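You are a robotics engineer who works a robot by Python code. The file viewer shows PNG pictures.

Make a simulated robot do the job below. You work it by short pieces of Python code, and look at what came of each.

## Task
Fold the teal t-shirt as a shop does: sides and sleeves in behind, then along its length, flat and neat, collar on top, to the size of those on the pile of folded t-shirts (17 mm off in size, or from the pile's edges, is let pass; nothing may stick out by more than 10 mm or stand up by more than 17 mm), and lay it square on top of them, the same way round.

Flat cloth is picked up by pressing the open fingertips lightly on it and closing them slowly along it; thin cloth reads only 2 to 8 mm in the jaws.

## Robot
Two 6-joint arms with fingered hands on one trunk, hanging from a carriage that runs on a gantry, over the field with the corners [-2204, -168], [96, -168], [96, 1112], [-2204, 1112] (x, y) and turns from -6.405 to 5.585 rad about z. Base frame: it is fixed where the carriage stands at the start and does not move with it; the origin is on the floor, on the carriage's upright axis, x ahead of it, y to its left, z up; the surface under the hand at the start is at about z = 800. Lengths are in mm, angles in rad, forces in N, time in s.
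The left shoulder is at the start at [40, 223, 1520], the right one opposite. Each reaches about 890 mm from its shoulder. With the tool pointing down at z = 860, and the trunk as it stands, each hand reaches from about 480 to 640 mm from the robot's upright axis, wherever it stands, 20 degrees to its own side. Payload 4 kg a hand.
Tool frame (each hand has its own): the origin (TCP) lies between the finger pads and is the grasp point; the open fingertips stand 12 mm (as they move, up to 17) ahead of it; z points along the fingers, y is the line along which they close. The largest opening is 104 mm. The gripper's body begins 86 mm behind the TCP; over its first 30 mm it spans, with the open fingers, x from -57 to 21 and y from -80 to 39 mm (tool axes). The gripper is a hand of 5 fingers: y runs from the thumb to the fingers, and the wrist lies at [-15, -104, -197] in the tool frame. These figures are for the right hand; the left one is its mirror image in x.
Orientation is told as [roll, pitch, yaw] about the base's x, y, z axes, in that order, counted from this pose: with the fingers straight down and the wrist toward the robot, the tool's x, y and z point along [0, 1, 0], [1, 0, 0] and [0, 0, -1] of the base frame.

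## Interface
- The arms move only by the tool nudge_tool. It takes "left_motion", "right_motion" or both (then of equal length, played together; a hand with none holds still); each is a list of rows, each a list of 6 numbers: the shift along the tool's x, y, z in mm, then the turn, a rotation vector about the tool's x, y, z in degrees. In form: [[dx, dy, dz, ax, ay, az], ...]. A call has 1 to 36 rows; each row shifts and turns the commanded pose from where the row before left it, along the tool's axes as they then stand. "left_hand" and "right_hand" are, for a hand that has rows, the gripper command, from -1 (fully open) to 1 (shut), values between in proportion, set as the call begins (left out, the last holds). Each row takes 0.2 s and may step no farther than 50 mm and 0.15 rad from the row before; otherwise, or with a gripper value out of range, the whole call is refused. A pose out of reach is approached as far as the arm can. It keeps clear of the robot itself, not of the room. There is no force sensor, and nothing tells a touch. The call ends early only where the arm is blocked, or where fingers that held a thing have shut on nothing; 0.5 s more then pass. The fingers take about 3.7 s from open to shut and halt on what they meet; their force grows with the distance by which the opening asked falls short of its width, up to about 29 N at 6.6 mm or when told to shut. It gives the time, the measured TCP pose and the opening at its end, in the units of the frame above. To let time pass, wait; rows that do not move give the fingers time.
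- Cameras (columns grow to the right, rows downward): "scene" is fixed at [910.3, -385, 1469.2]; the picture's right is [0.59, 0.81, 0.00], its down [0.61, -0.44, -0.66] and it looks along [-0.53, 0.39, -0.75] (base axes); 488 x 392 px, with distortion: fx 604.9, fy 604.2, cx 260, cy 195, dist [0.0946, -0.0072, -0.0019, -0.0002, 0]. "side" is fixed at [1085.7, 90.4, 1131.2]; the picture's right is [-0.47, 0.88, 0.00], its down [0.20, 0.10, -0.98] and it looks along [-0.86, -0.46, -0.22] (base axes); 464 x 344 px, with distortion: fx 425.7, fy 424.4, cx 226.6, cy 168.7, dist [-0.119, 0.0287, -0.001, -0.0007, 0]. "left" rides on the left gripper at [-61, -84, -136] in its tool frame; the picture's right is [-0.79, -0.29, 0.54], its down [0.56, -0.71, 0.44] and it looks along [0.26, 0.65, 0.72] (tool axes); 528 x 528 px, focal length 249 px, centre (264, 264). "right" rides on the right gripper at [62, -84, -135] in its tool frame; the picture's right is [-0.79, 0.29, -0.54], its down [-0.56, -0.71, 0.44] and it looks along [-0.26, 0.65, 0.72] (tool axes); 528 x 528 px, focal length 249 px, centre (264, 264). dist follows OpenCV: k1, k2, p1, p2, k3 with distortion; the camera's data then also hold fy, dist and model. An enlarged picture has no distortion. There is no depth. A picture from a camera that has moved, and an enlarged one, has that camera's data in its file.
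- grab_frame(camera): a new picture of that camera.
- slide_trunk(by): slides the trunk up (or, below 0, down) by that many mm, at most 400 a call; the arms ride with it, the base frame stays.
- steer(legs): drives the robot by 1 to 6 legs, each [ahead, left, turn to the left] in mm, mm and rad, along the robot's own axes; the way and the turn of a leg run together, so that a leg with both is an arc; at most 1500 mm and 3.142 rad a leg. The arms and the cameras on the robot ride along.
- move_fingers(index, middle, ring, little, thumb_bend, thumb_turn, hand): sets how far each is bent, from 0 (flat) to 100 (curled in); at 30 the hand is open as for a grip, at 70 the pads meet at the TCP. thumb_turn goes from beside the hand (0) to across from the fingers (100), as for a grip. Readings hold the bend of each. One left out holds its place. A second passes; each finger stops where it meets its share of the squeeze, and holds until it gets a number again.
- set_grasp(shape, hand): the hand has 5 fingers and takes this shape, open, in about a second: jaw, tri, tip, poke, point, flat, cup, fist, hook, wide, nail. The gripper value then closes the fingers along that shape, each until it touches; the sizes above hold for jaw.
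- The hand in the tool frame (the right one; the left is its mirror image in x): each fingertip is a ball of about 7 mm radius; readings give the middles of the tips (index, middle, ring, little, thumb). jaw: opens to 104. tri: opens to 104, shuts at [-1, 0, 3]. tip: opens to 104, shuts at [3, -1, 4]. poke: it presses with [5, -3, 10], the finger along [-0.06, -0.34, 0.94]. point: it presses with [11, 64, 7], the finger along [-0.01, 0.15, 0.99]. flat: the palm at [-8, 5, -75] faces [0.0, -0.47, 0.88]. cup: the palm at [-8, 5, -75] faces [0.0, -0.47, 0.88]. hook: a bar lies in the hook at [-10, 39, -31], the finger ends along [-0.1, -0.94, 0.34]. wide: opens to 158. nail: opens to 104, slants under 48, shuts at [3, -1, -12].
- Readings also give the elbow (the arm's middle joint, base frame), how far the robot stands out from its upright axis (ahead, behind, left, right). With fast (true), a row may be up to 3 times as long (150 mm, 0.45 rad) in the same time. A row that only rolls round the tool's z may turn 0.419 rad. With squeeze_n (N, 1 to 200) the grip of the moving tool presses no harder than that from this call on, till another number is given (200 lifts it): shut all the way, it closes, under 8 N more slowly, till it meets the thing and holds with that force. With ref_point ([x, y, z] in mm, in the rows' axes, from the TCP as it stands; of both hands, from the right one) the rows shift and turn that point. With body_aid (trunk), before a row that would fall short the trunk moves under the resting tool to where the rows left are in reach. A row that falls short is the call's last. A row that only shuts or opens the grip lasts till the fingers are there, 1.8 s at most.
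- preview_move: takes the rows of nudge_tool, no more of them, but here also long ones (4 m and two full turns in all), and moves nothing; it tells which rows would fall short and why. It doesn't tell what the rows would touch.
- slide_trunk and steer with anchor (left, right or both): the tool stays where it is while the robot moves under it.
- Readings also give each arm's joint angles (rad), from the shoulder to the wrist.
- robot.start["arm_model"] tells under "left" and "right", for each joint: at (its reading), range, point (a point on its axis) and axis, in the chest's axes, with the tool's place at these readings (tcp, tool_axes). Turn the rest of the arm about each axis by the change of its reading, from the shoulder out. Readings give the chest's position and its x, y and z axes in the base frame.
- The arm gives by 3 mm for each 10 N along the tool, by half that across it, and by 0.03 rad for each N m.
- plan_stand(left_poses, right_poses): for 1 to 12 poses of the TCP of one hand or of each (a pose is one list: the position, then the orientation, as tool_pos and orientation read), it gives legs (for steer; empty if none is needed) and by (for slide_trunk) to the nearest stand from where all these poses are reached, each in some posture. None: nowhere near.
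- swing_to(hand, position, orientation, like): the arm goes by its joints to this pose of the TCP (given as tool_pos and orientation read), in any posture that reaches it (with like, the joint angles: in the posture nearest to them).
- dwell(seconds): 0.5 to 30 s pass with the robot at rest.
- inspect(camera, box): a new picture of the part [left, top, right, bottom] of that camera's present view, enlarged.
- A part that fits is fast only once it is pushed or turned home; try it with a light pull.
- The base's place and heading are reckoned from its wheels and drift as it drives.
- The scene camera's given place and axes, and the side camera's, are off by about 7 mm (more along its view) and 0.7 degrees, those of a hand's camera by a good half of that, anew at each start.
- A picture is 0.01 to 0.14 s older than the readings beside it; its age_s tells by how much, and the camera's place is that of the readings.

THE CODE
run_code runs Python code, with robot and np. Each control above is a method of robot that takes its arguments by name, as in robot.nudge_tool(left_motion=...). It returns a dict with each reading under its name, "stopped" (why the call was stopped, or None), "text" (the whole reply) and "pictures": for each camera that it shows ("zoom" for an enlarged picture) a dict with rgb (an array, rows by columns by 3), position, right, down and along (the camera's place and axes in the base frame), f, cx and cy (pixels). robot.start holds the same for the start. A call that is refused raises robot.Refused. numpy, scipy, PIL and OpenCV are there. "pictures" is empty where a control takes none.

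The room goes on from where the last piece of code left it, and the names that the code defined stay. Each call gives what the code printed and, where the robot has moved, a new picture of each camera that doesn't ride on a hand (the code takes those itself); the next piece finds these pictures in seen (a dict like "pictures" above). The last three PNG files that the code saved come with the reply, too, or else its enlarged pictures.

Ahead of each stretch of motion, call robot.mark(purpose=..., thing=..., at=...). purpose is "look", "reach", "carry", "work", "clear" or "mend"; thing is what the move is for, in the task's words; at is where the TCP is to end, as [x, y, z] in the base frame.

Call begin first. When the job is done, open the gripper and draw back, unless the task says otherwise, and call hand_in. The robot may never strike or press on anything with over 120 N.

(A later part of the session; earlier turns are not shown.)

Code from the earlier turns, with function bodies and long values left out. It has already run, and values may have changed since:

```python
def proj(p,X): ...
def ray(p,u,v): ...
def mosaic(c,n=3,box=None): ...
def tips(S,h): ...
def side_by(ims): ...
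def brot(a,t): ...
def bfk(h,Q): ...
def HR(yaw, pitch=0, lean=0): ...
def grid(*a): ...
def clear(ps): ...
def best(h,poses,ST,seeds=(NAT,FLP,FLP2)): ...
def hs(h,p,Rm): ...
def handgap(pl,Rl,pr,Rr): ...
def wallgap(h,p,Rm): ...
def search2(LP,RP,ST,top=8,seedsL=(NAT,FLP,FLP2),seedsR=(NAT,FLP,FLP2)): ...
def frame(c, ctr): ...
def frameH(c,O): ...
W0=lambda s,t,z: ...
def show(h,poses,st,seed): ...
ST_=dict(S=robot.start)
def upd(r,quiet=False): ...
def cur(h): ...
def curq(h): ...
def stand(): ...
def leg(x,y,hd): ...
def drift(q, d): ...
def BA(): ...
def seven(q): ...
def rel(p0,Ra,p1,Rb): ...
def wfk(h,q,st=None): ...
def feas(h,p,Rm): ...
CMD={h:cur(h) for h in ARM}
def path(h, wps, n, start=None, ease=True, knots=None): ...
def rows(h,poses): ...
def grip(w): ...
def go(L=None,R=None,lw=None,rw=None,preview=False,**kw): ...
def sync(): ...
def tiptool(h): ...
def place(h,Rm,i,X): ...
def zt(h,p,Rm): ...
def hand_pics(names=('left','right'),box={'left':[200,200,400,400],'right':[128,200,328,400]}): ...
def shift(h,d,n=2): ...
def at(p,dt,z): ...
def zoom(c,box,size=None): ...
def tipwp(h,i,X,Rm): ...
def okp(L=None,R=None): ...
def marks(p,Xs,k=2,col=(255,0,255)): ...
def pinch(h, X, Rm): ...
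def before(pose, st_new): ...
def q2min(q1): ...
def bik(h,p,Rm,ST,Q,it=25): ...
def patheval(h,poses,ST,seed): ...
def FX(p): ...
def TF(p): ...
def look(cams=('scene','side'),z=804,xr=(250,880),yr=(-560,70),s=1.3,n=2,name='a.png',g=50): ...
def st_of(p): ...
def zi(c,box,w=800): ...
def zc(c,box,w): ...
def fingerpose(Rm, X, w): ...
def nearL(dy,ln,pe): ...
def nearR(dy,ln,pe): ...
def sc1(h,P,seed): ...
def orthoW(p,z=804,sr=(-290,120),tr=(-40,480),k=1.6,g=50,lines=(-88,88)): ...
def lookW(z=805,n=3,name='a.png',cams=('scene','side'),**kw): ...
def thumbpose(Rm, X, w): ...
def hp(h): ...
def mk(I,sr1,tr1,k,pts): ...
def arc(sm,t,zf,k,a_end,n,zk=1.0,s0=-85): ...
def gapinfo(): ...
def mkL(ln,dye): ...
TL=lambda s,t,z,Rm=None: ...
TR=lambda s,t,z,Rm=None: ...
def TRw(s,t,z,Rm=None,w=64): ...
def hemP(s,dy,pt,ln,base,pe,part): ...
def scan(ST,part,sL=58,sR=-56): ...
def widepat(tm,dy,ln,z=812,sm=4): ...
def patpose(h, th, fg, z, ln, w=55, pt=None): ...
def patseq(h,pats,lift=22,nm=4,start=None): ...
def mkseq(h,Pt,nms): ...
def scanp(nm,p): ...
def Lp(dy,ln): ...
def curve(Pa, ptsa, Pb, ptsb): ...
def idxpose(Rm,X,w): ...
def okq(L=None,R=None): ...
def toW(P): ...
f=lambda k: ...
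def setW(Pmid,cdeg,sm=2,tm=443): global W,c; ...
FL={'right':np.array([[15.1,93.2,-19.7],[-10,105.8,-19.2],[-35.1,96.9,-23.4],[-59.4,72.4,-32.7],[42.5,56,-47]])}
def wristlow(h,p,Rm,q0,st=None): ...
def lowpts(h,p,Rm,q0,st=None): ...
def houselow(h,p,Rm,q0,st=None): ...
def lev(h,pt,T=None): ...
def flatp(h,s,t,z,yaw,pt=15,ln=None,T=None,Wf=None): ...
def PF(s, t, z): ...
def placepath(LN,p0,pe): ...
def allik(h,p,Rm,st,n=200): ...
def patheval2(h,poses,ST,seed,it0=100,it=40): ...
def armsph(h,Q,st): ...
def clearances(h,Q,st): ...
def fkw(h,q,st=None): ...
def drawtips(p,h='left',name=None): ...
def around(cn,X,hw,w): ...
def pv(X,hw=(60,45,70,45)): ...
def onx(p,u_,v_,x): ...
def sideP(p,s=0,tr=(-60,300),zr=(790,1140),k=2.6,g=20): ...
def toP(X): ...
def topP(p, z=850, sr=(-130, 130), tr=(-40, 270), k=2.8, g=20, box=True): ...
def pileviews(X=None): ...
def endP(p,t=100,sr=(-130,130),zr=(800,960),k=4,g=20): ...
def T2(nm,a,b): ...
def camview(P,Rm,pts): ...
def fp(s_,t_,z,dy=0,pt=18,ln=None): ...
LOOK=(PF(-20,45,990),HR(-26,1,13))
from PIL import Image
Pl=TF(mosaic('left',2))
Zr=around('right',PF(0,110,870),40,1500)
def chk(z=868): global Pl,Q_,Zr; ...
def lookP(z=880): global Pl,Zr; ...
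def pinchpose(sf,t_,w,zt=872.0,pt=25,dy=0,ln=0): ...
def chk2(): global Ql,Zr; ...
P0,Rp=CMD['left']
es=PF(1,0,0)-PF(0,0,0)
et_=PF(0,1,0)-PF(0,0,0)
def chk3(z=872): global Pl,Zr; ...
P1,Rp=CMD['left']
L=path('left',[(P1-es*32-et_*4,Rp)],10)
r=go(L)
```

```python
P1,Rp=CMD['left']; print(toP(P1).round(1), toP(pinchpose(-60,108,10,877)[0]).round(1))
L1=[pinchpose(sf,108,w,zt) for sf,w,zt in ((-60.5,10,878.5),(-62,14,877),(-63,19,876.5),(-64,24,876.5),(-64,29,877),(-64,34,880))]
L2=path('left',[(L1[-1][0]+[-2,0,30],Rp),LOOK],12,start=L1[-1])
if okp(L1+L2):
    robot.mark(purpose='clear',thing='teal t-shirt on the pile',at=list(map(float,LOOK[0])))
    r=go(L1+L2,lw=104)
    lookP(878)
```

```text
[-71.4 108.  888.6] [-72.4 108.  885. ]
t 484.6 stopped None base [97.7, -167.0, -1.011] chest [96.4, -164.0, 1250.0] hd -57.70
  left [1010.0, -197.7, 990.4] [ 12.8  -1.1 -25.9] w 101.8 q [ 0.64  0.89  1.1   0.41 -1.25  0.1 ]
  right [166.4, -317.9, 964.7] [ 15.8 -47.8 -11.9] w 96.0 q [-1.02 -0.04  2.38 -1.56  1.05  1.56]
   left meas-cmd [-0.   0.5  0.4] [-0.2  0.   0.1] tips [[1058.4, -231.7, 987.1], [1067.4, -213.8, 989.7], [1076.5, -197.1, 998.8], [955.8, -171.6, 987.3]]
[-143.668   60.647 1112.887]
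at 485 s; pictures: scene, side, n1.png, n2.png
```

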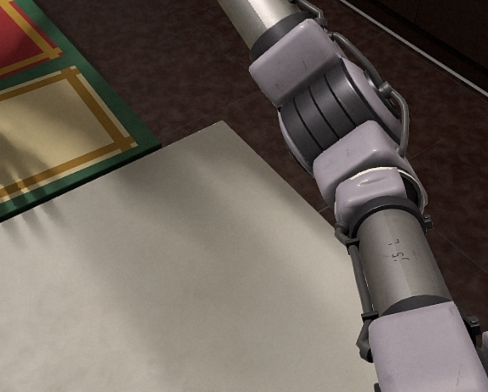

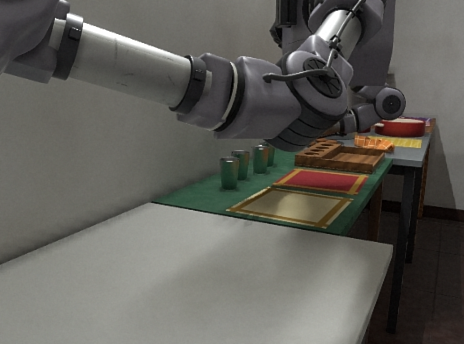

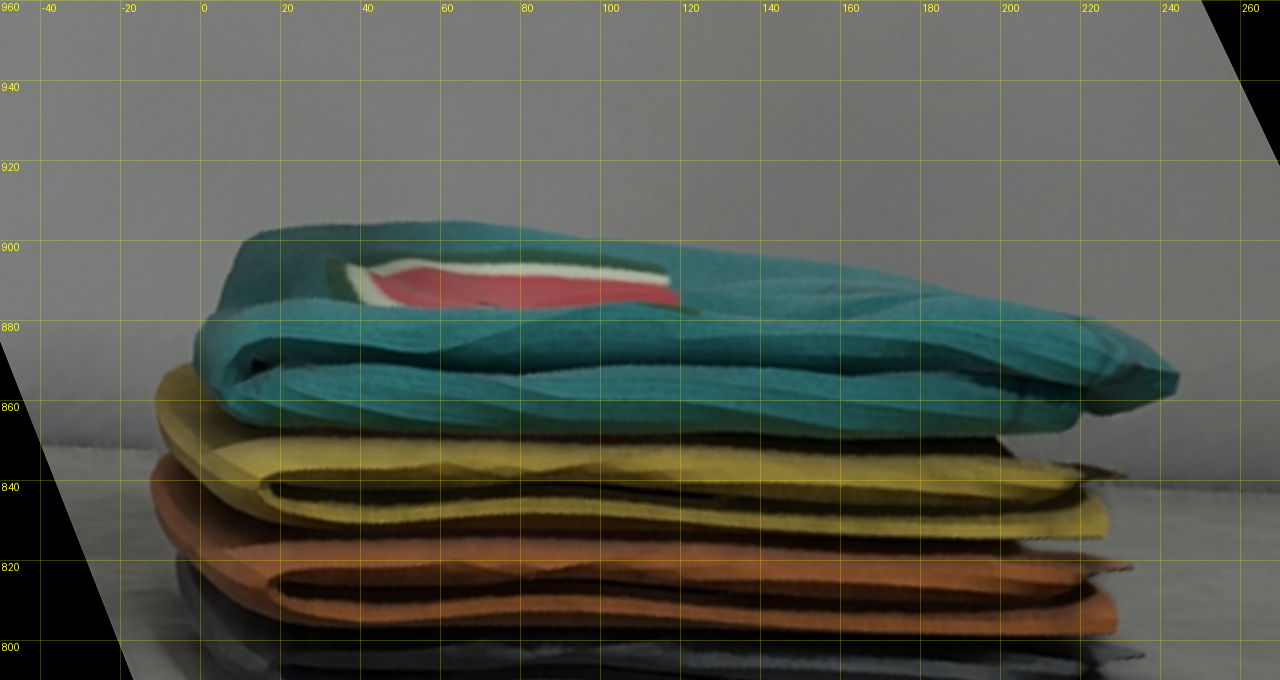

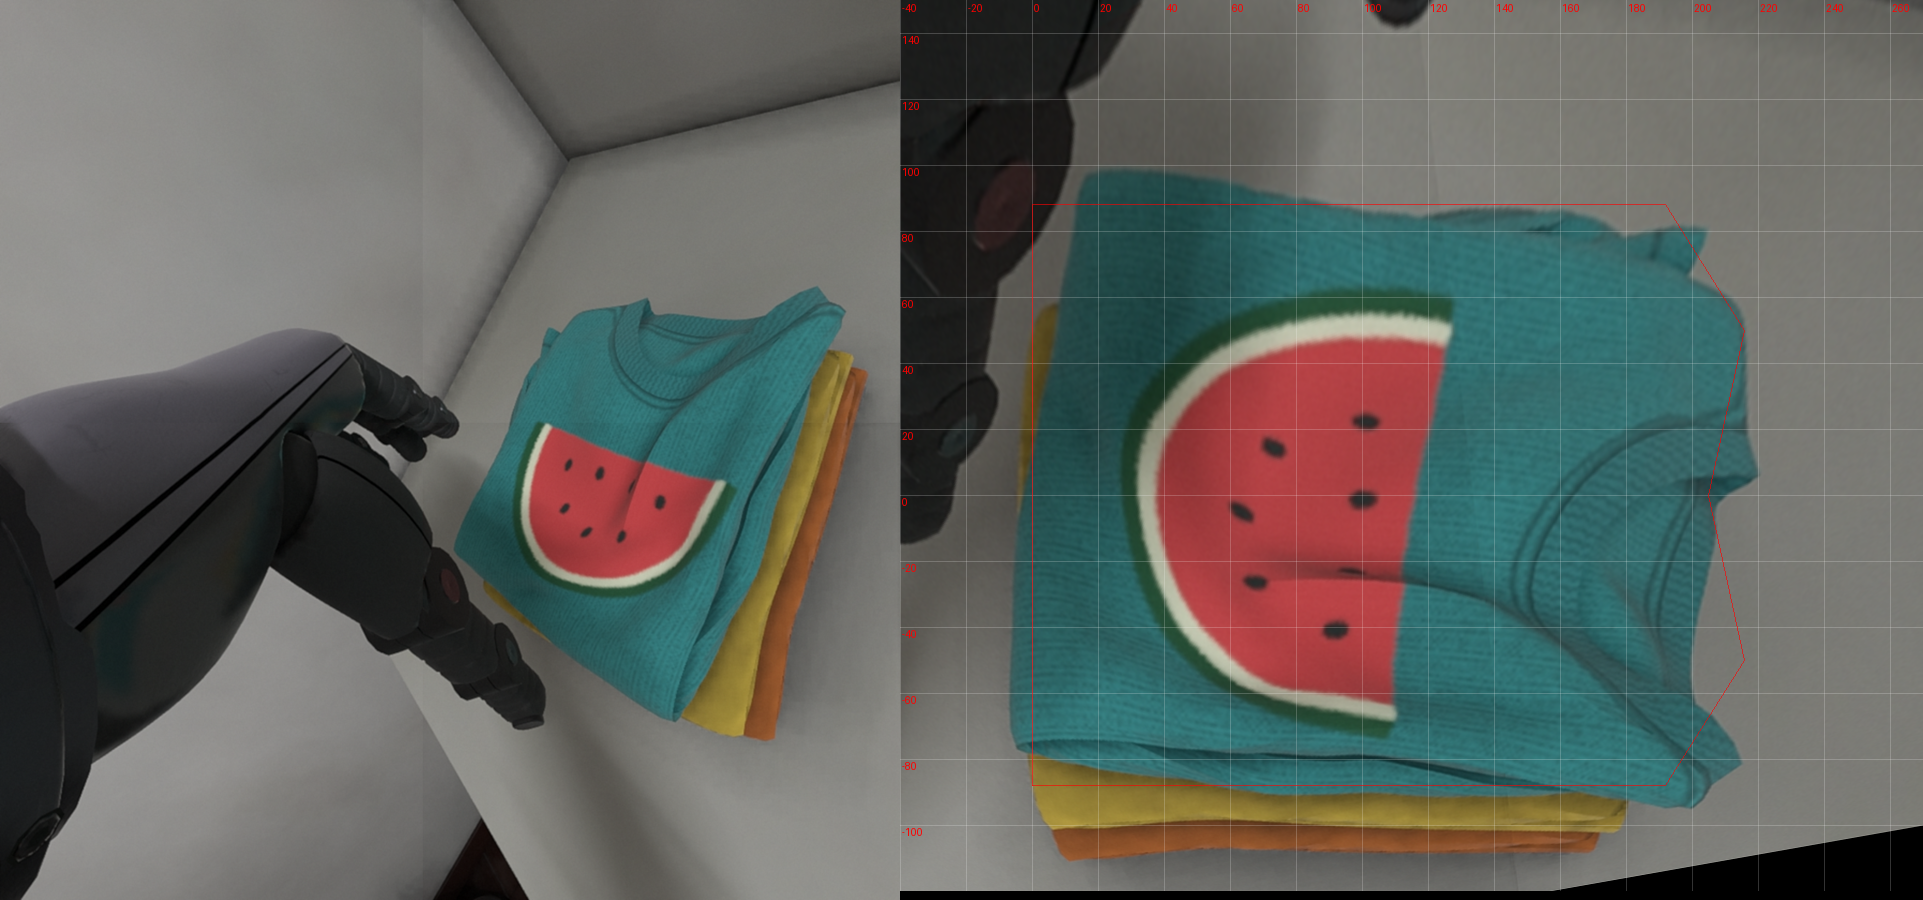

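```python
ZL=zc('left',[255,155,525,445],1350); Image.fromarray(ZL['rgb']).save('n1.png')
ZR=around('right',PF(0,110,870),36,1500); Image.fromarray(ZR['rgb']).save('n2.png')
print(ZL['rgb'].shape,ZR['rgb'].shape)
```

```text
(1350, 1350, 3) (1500, 1500, 3)
at 485 s; pictures: n1.png, n2.png
```

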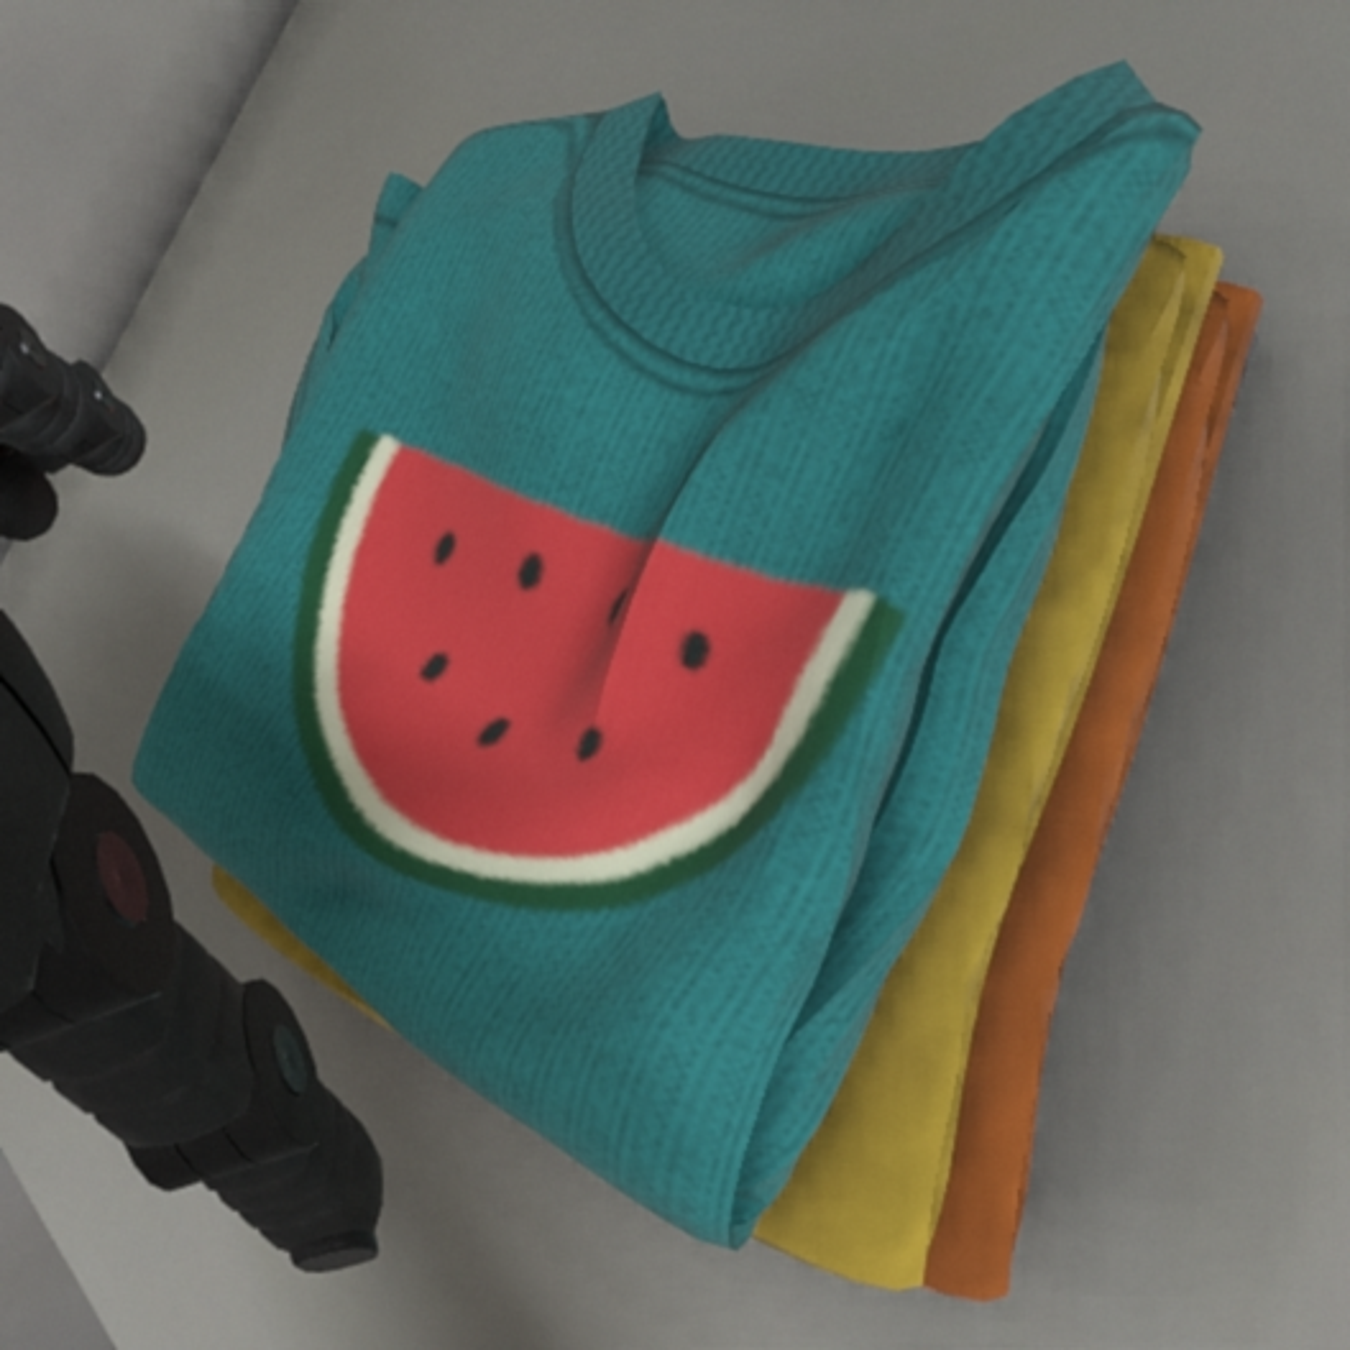

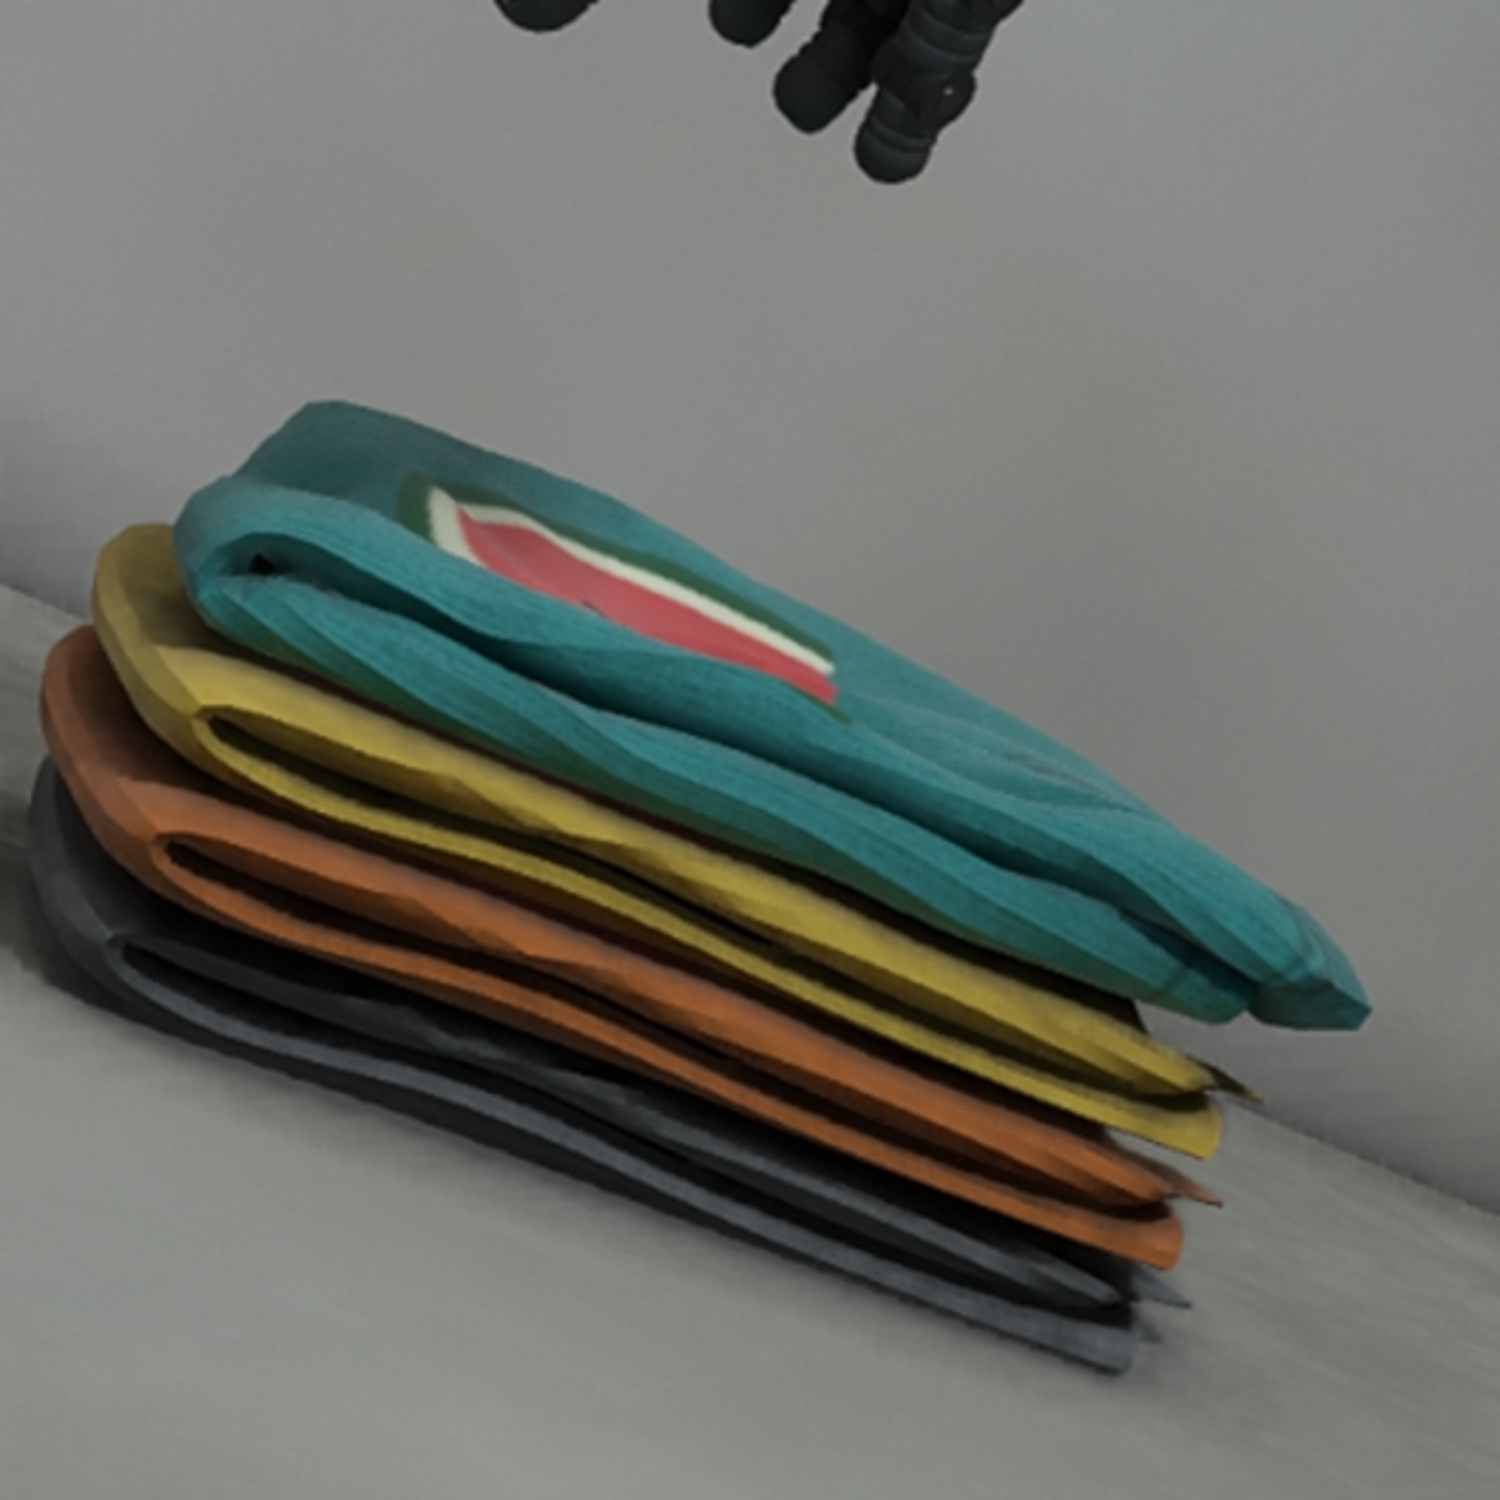

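```python
for nm,a,b in [('near collar tip',(1126,62),(1370,1012)),('near shoulder',(1200,128),(1285,985)),('print far corner',(365,431),(835,655)),('print near corner',(903,610),(850,720)),
 ('fold near corner',(735,1246),(203,600)),('fold far corner',(134,775),(315,404)),('yellow near hem corner',(1221,250),(1222,1112)),('orange near hem corner',(1260,292),(1183,1225)),('yellow fold near',(915,1288),(197,725)),('orange fold near',(1003,1298),(155,848))]:
    T2(nm,(ZL,*a),(ZR,*b))
def onz(p,u,v,z):
    d=ray(p,u,v); return toP(p['position']+d*(z-p['position'][2])/d[2]).round(1)
for nm,a,zs in [('hem far corner',(392,175),(868,875)),('hem far',(335,300),(868,876)),('far shoulder',(470,135),(878,886)),('far tip',(660,94),(876,884)),('far edge mid',(265,490),(880,890)),('near hem bulge',(965,830),(868,872)),('yellow fold far',(212,875),(845,852))]:
    print(nm,[onz(ZL,*a,z).tolist() for z in zs])
```

```text
near collar tip [-81.4 216.1 876.7] [0.6 0.6]
near shoulder [-94.4 197.3 878.7] [2.2 2.2]
print far corner [ 49.5 126.  887.6] [1.2 1.2]
print near corner [-77.2 106.1 891.4] [0.7 0.7]
fold near corner [-74.9  -3.3 870.2] [2.9 2.9]
fold far corner [ 82.4  20.8 891.8] [0.3 0.3]
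yellow near hem corner [-97.  192.1 851.5] [1.4 1.4]
orange near hem corner [-100.5  193.4  830.1] [1. 1.]
yellow fold near [-96.4   1.8 853.1] [2.5 2.5]
orange fold near [-104.4    2.9  832.5] [2.2 2.2]
hem far corner [[89.0, 209.8, 868.0], [82.4, 205.5, 875.0]]
hem far [[94.0, 169.2, 868.0], [86.3, 165.7, 876.0]]
far shoulder [[57.1, 214.0, 878.0], [50.2, 208.8, 886.0]]
far tip [[7.1, 221.0, 876.0], [2.0, 215.6, 884.0]]
far edge mid [[83.4, 106.0, 880.0], [73.7, 104.1, 890.0]]
near hem bulge [[-88.3, 74.6, 868.0], [-89.2, 74.4, 872.0]]
yellow fold far [[85.7, -3.0, 845.0], [79.7, -1.4, 852.0]]
at 485 s; pictures: none, as the robot has not moved
```

```python
for dy,pt in ((-10,18),(-15,18),(-20,18),(-15,24),(-5,24)):
    a=fp(18,158,880,dy,pt); b=fp(40,148,880,dy,pt); c_=fp(62,55,880,dy,pt)
    e=patheval2('left',path('left',[(a[0]+[0,0,40],a[1]),a,b,c_],12),[stand()],curq('left'))
    print(dy,pt,e['score'],e['dq'],toP(a[0]+FL['left']@a[1].T).round(0).tolist())
```

```text
-10 18 [1.989] [0.179] [[2.0, 180.0, 884.0], [18.0, 158.0, 880.0], [13.0, 131.0, 880.0], [-6.0, 102.0, 884.0], [-47.0, 194.0, 895.0]]
-15 18 [1.981] [0.156] [[0.0, 179.0, 884.0], [18.0, 158.0, 880.0], [15.0, 131.0, 880.0], [-1.0, 100.0, 884.0], [-50.0, 188.0, 895.0]]
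-20 18 [1.879] [0.14] [[-1.0, 177.0, 884.0], [18.0, 158.0, 880.0], [18.0, 131.0, 880.0], [4.0, 99.0, 884.0], [-52.0, 182.0, 895.0]]
-15 24 [1.577] [0.216] [[0.0, 179.0, 881.0], [18.0, 158.0, 880.0], [15.0, 131.0, 880.0], [-2.0, 101.0, 882.0], [-51.0, 189.0, 887.0]]
-5 24 [1.373] [0.258] [[4.0, 182.0, 881.0], [18.0, 158.0, 880.0], [10.0, 132.0, 880.0], [-12.0, 105.0, 882.0], [-44.0, 201.0, 887.0]]
at 485 s; pictures: none, as the robot has not moved
```

```python
dy,pt=-15,21
A1=path('left',[fp(14,135,950,-22,14),fp(16,160,912,dy,pt)],11)
A2=path('left',[fp(17,162,892,dy,pt),fp(17,162,880,dy,pt)],6,start=A1[-1],knots=[0,.55,1])
A3=path('left',[fp(32,155,880,dy,pt)],7,start=A2[-1])
L=A1+A2+A3
e=patheval2('left',L,[stand()],curq('left')); print(e['score'],e['dq'],e['Q'][-1].round(2))
if e['score'][0]>0.5 and okp(L):
    robot.mark(purpose='mend',thing='collar end of the teal t-shirt, smoothed and squared on the pile',at=list(map(float,L[-1][0])))
    upd(robot.set_grasp(shape='flat',hand='left'),quiet=True)
    r=go(L); print(toP(tips(r,'left')).round(1).tolist())
    chk3(880)
```

```text
[1.894] [0.141] [[ 0.5   0.54  0.81 -0.36 -0.63  1.1 ]]
t 490.6 stopped None base [97.7, -167.0, -1.011] chest [96.4, -163.9, 1250.0] hd -57.70
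  left [990.6, -300.3, 825.6] [ -3.4 -21.2  -2.6] w 0.0 q [ 0.49  0.54  0.82 -0.37 -0.63  1.11]
  right [166.4, -317.8, 964.8] [ 15.8 -47.8 -11.9] w 96.0 q [-1.02 -0.04  2.38 -1.56  1.05  1.56]
   left meas-cmd [-0.6  1.   0.4] [ 0.1 -0.2  0.2] tips [[1069.7, -317.2, 883.8], [1084.1, -293.5, 882.7], [1076.0, -268.1, 881.6], [1023.6, -339.3, 892.1]]
[[12.9, 173.9, 883.8], [32.1, 153.9, 882.7], [29.5, 127.3, 881.6], [10.3, 96.0, 878.7], [-36.8, 185.7, 892.1]]
[-200.728  156.577  929.345]
at 491 s; pictures: scene, side, n1.png, n2.png
```

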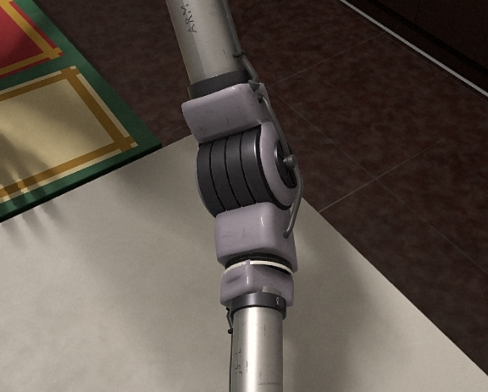

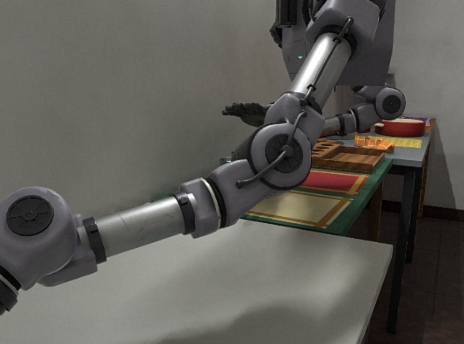

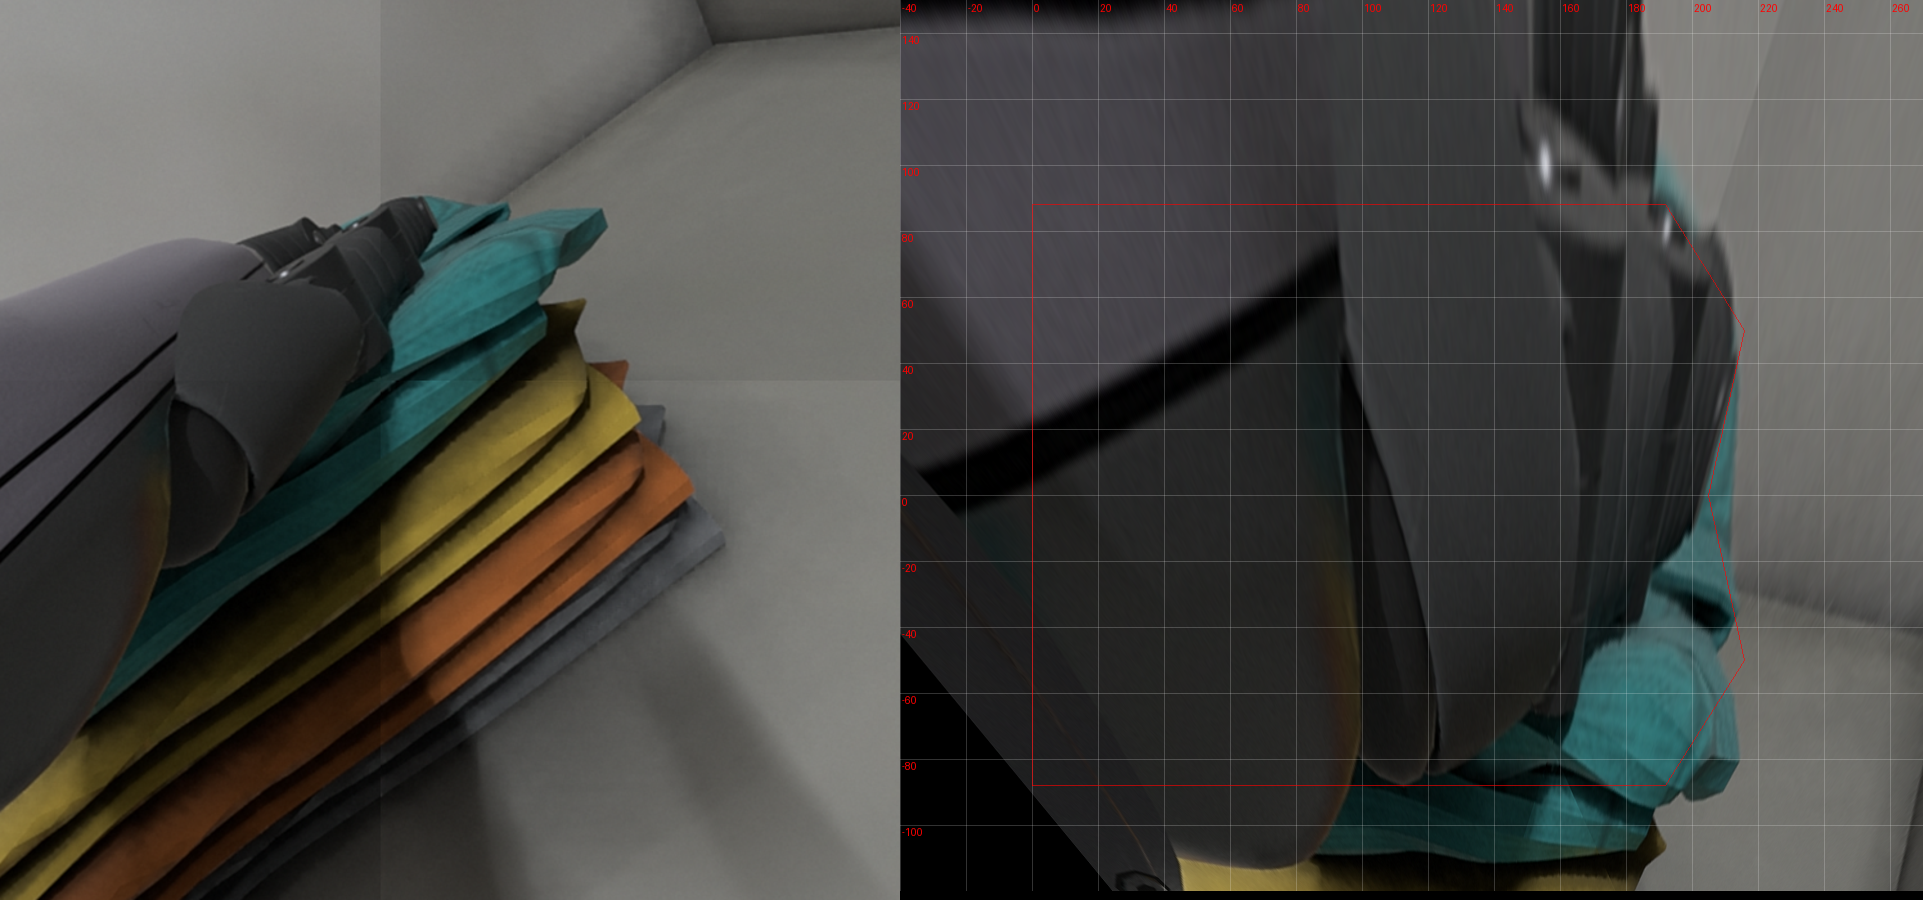

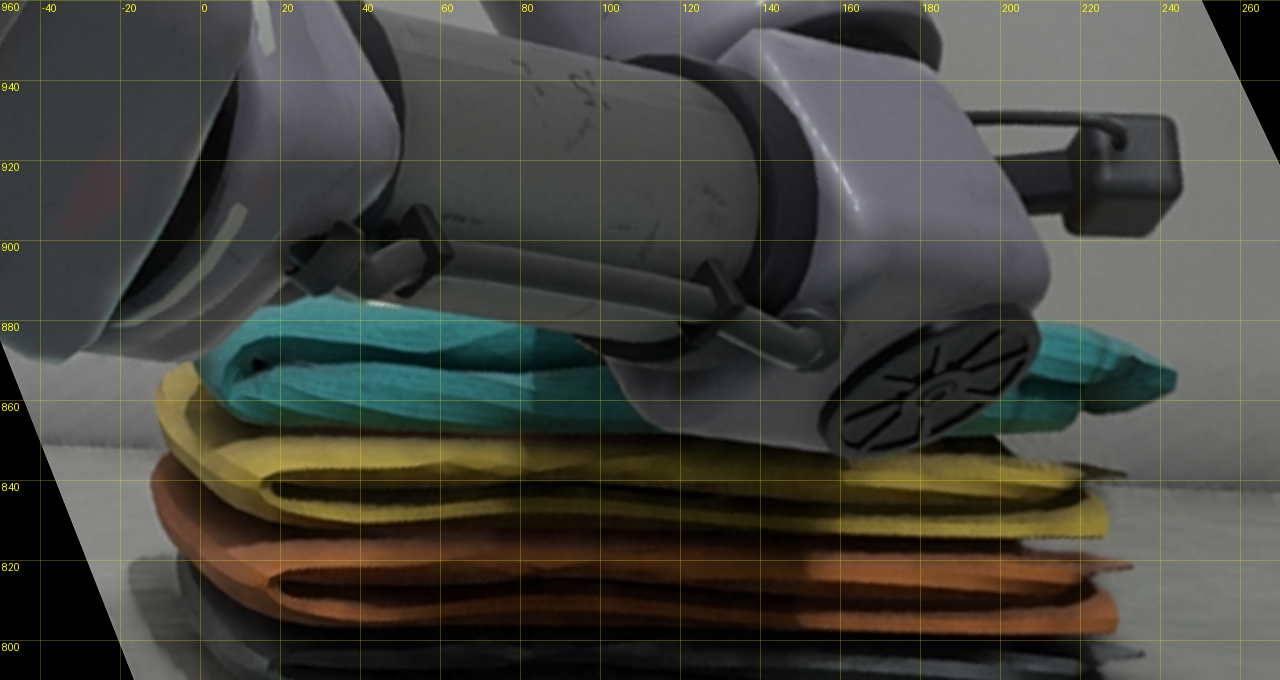

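```python
Q=zc('left',[225,150,365,270],1260); Image.fromarray(Q['rgb']).save('n1.png')
for nm,X in [('old far tip',PF(5,218,879)),('old near tip',PF(-81.4,216,876.7)),('old far sh',PF(53,211,882)),('hem far',PF(85,207,872)),('near sh',PF(-94.4,197.3,878.7))]:
    print(nm,proj(Q,X).round())
```

```text
old far tip [509. 315.]
old near tip [1036.  398.]
old far sh [290. 323.]
hem far [242. 405.]
near sh [889. 605.]
at 491 s; pictures: n1.png
```

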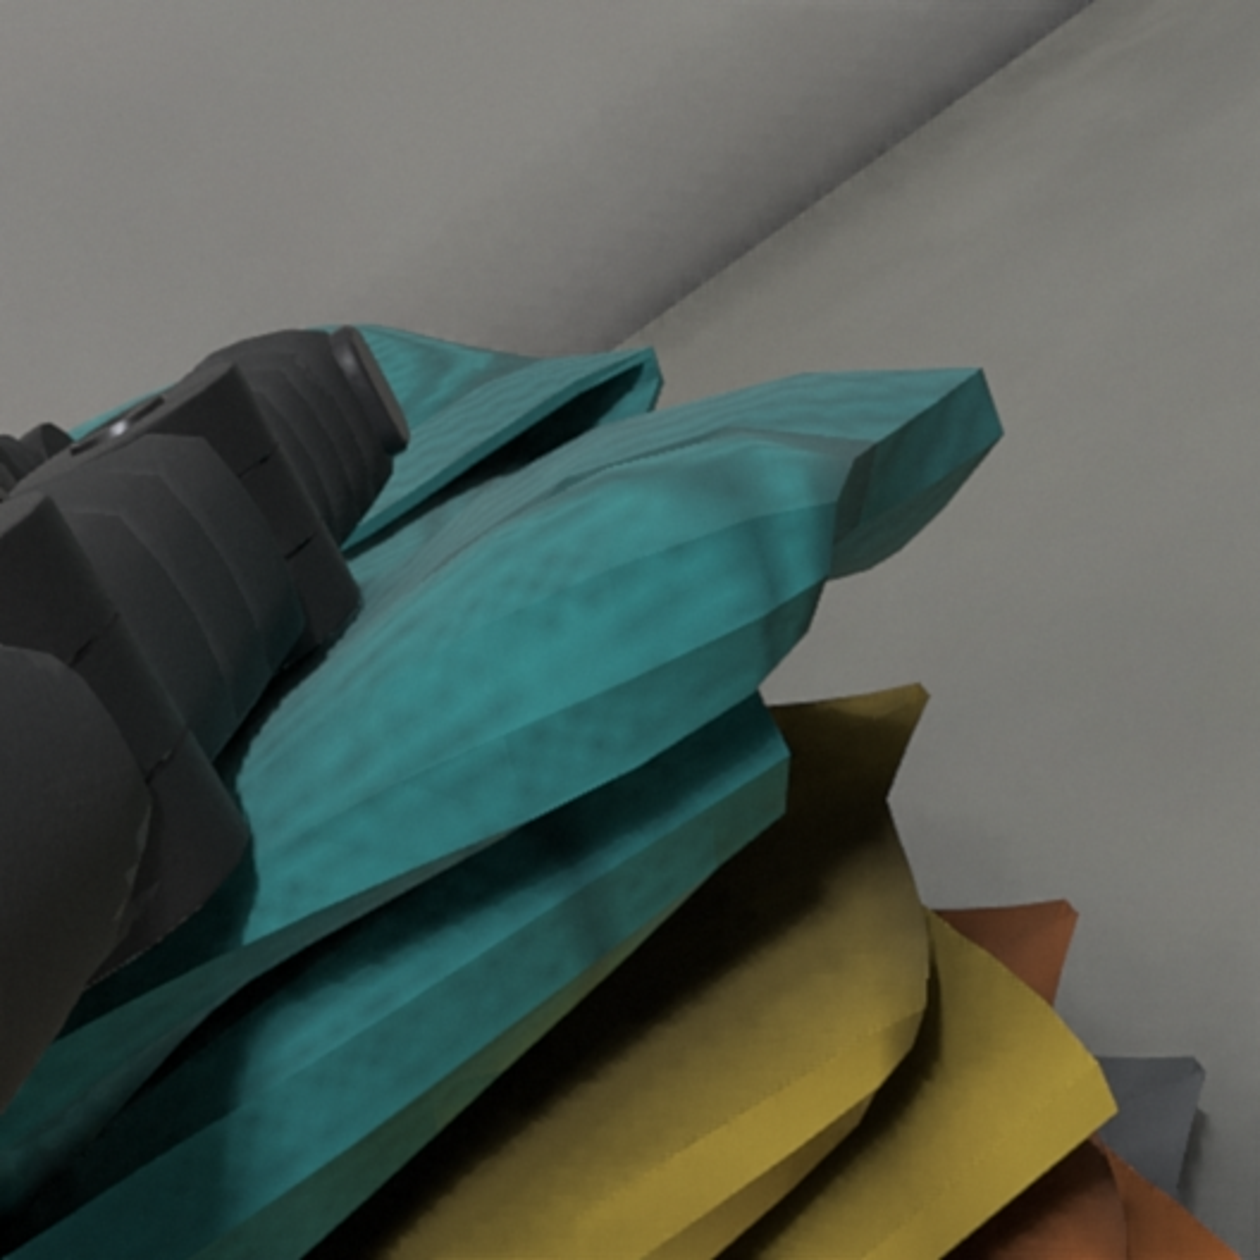

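```python
L=path('left',[fp(46,145,879.5,dy,pt)],7)
if okp(L):
    r=go(L); print(toP(tips(r,'left')).round(1).tolist())
    Q0=Q; Q=zc('left',[225,150,385,310],1260); Image.fromarray(Q['rgb']).save('n1.png')
    for nm,X in [('old far tip',PF(10,224,872)),('old near tip',PF(-81.4,216,876.7)),('old far sh',PF(53,211,882)),('hem far',PF(85,207,872)),('near sh',PF(-94.4,197.3,878.7)),('yel hem',PF(-97,192.1,851.5))]:
        print(nm,proj(Q,X).round())
    Zr=around('right',PF(0,110,870),40,1500); sideP(Zr,tr=(-50,270),zr=(790,960),k=4).save('n2.png')
```

```text
t 492.6 stopped None base [97.6, -167.0, -1.011] chest [96.3, -164.1, 1250.0] hd -57.70
  left [1002.3, -287.5, 825.0] [ -3.3 -21.2  -2.7] w 0.0 q [ 0.51  0.56  0.76 -0.35 -0.58  1.09]
  right [166.3, -318.1, 964.8] [ 15.8 -47.8 -11.8] w 96.0 q [-1.02 -0.04  2.38 -1.56  1.05  1.56]
   left meas-cmd [-0.4  1.   0.3] [ 0.2 -0.2  0.1] tips [[1081.3, -304.6, 883.2], [1095.9, -280.9, 882.1], [1087.7, -255.4, 881.0], [1035.2, -326.6, 891.5]]
[[27.0, 164.1, 883.2], [46.2, 144.1, 882.1], [43.7, 117.4, 881.0], [24.7, 86.4, 880.1], [-22.8, 175.8, 891.5]]
old far tip [636. 149.]
old near tip [1174.  161.]
old far sh [352. 146.]
hem far [296. 229.]
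near sh [1062.  350.]
yel hem [1205.  789.]
at 493 s; pictures: scene, side, n1.png, n2.png
```

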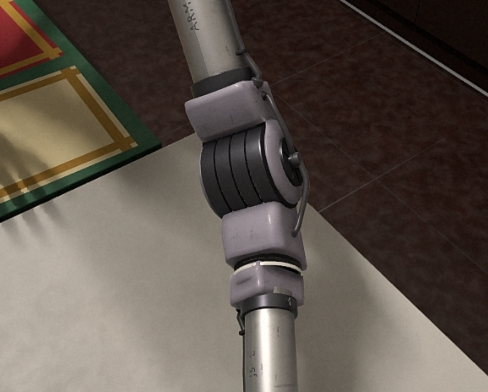

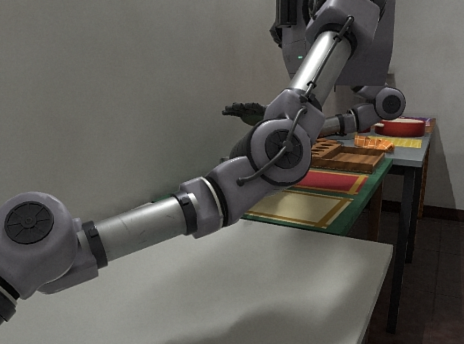

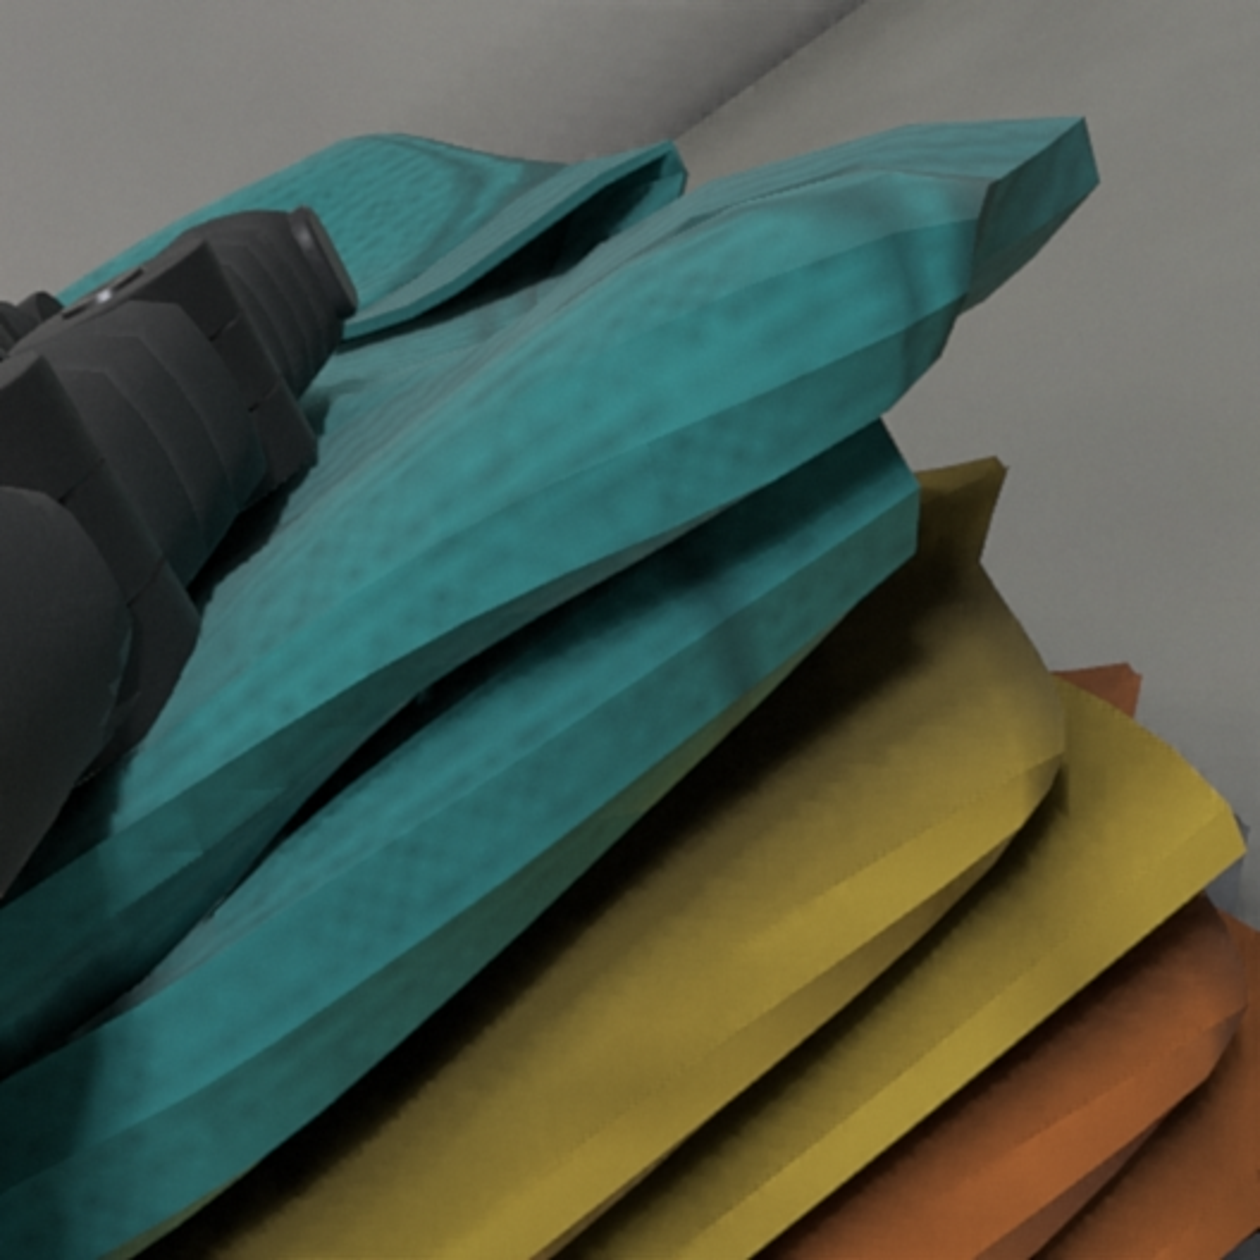

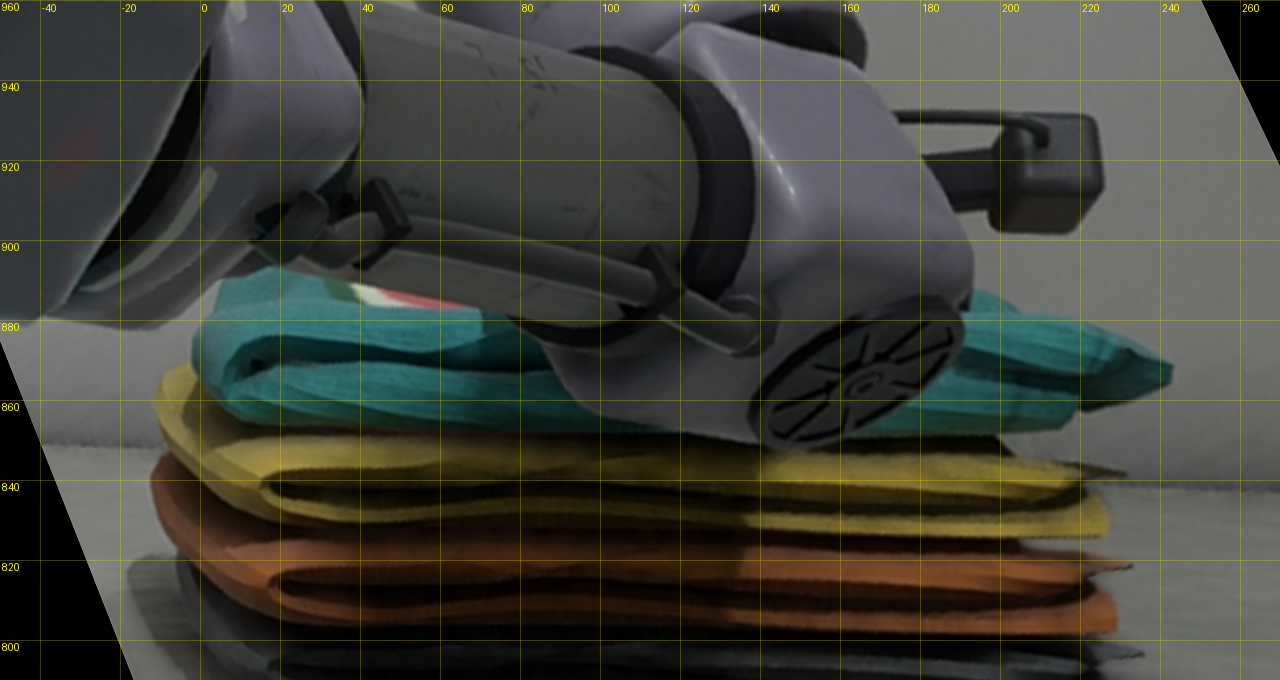

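```python
res=[]
for yaw in (12,0,-10,-20,-30,-40):
    for pt_ in (-10,-5,0,5,10):
        for ln in (0,8,16):
            Rm=HR(yaw,pt_,ln)
            ps=[(PF(45,160,960),Rm),(PF(58,182,925),Rm),(PF(58,182,885),Rm),(PF(80,172,895),Rm)]
            e=patheval2('left',path('left',ps,10,start=LOOK),[stand()],[0.64,0.89,1.1,0.41,-1.25,0.1])
            res.append((round(float(e['score'][0]),2),yaw,pt_,ln,e['Q'][-1,0].round(2).tolist()))
for x in sorted(res,reverse=True)[:40]: print(x)
print(ST_['S']['trunk travel left (down, up)'], ST_['S']['robot x, y, heading'])
```

```text
(-1.0, 12, 10, 16, [0.95, 0.46, 0.53, -0.25, -1.02, 0.56])
(-1.0, 12, 10, 8, [1.18, 0.49, 0.07, -0.36, -0.72, 0.7])
(-1.0, 12, 10, 0, [0.94, 0.52, 0.53, -0.08, -0.9, 0.64])
(-1.0, 12, 5, 16, [0.97, 0.47, 0.53, -0.2, -1.09, 0.49])
(-1.0, 12, 5, 8, [1.24, 0.49, 0.03, -0.28, -0.79, 0.59])
(-1.0, 12, 5, 0, [1.24, 0.52, 0.03, -0.18, -0.73, 0.61])
(-1.0, 12, 0, 16, [1.26, 0.47, 0.03, -0.31, -0.91, 0.49])
(-1.0, 12, 0, 8, [0.99, 0.51, 0.53, -0.07, -1.12, 0.47])
(-1.0, 12, 0, 0, [0.99, 0.54, 0.53, 0.02, -1.07, 0.52])
(-1.0, 12, -5, 16, [1.24, 0.48, 0.09, -0.26, -0.99, 0.43])
(-1.0, 12, -5, 8, [1.01, 0.51, 0.53, -0.02, -1.2, 0.41])
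(-1.0, 12, -5, 0, [1.01, 0.54, 0.53, 0.07, -1.15, 0.47])
(-1.0, 12, -10, 16, [1.29, 0.48, 0.03, -0.21, -1.05, 0.33])
(-1.0, 12, -10, 8, [1.03, 0.52, 0.53, 0.01, -1.28, 0.35])
(-1.0, 12, -10, 0, [1.25, 0.54, 0.12, -0.01, -1.02, 0.41])
(-1.0, 0, 10, 16, [0.94, 0.49, 0.53, -0.15, -0.91, 0.37])
(-1.0, 0, 10, 8, [1.19, 0.51, 0.08, -0.22, -0.63, 0.44])
(-1.0, 0, 10, 0, [0.94, 0.56, 0.53, 0.05, -0.83, 0.42])
(-1.0, 0, 5, 16, [0.95, 0.5, 0.56, -0.11, -1.0, 0.3])
(-1.0, 0, 5, 8, [0.92, 0.53, 0.61, -0.01, -0.98, 0.36])
(-1.0, 0, 5, 0, [0.97, 0.56, 0.53, 0.09, -0.92, 0.36])
(-1.0, 0, 0, 16, [1.26, 0.49, 0.03, -0.23, -0.82, 0.28])
(-1.0, 0, 0, 8, [0.99, 0.53, 0.53, 0.02, -1.05, 0.27])
(-1.0, 0, 0, 0, [0.99, 0.56, 0.53, 0.13, -1.02, 0.31])
(-1.0, 0, -5, 16, [1.22, 0.5, 0.12, -0.19, -0.91, 0.25])
(-1.0, 0, -5, 8, [1.23, 0.52, 0.12, -0.07, -0.92, 0.23])
(-1.0, 0, -5, 0, [1.01, 0.56, 0.53, 0.16, -1.12, 0.25])
(-1.0, 0, -10, 16, [1.03, 0.5, 0.53, -0.02, -1.24, 0.11])
(-1.0, 0, -10, 8, [1.03, 0.53, 0.53, 0.08, -1.23, 0.15])
(-1.0, 0, -10, 0, [1.31, 0.55, 0.03, 0.06, -0.97, 0.14])
(-1.0, -10, 10, 16, [1.19, 0.51, 0.07, -0.22, -0.59, 0.25])
(-1.0, -10, 10, 8, [1.17, 0.54, 0.12, -0.07, -0.59, 0.22])
(-1.0, -10, 10, 0, [0.94, 0.59, 0.53, 0.18, -0.79, 0.23])
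(-1.0, -10, 5, 16, [0.95, 0.52, 0.56, -0.02, -0.93, 0.14])
(-1.0, -10, 5, 8, [1.17, 0.55, 0.15, -0.03, -0.7, 0.17])
(-1.0, -10, 5, 0, [1.26, 0.57, 0.03, 0.11, -0.65, 0.08])
(-1.0, -10, 0, 16, [0.99, 0.52, 0.53, 0.0, -1.01, 0.07])
(-1.0, -10, 0, 8, [1.27, 0.54, 0.03, -0.01, -0.76, 0.06])
(-1.0, -10, 0, 0, [0.99, 0.58, 0.53, 0.23, -1.01, 0.11])
(-1.0, -10, -5, 16, [1.01, 0.52, 0.53, 0.02, -1.1, 0.01])
[-423.0, 377.0] [97.6, -167.0, -1.011]
at 493 s; pictures: none, as the robot has not moved
```

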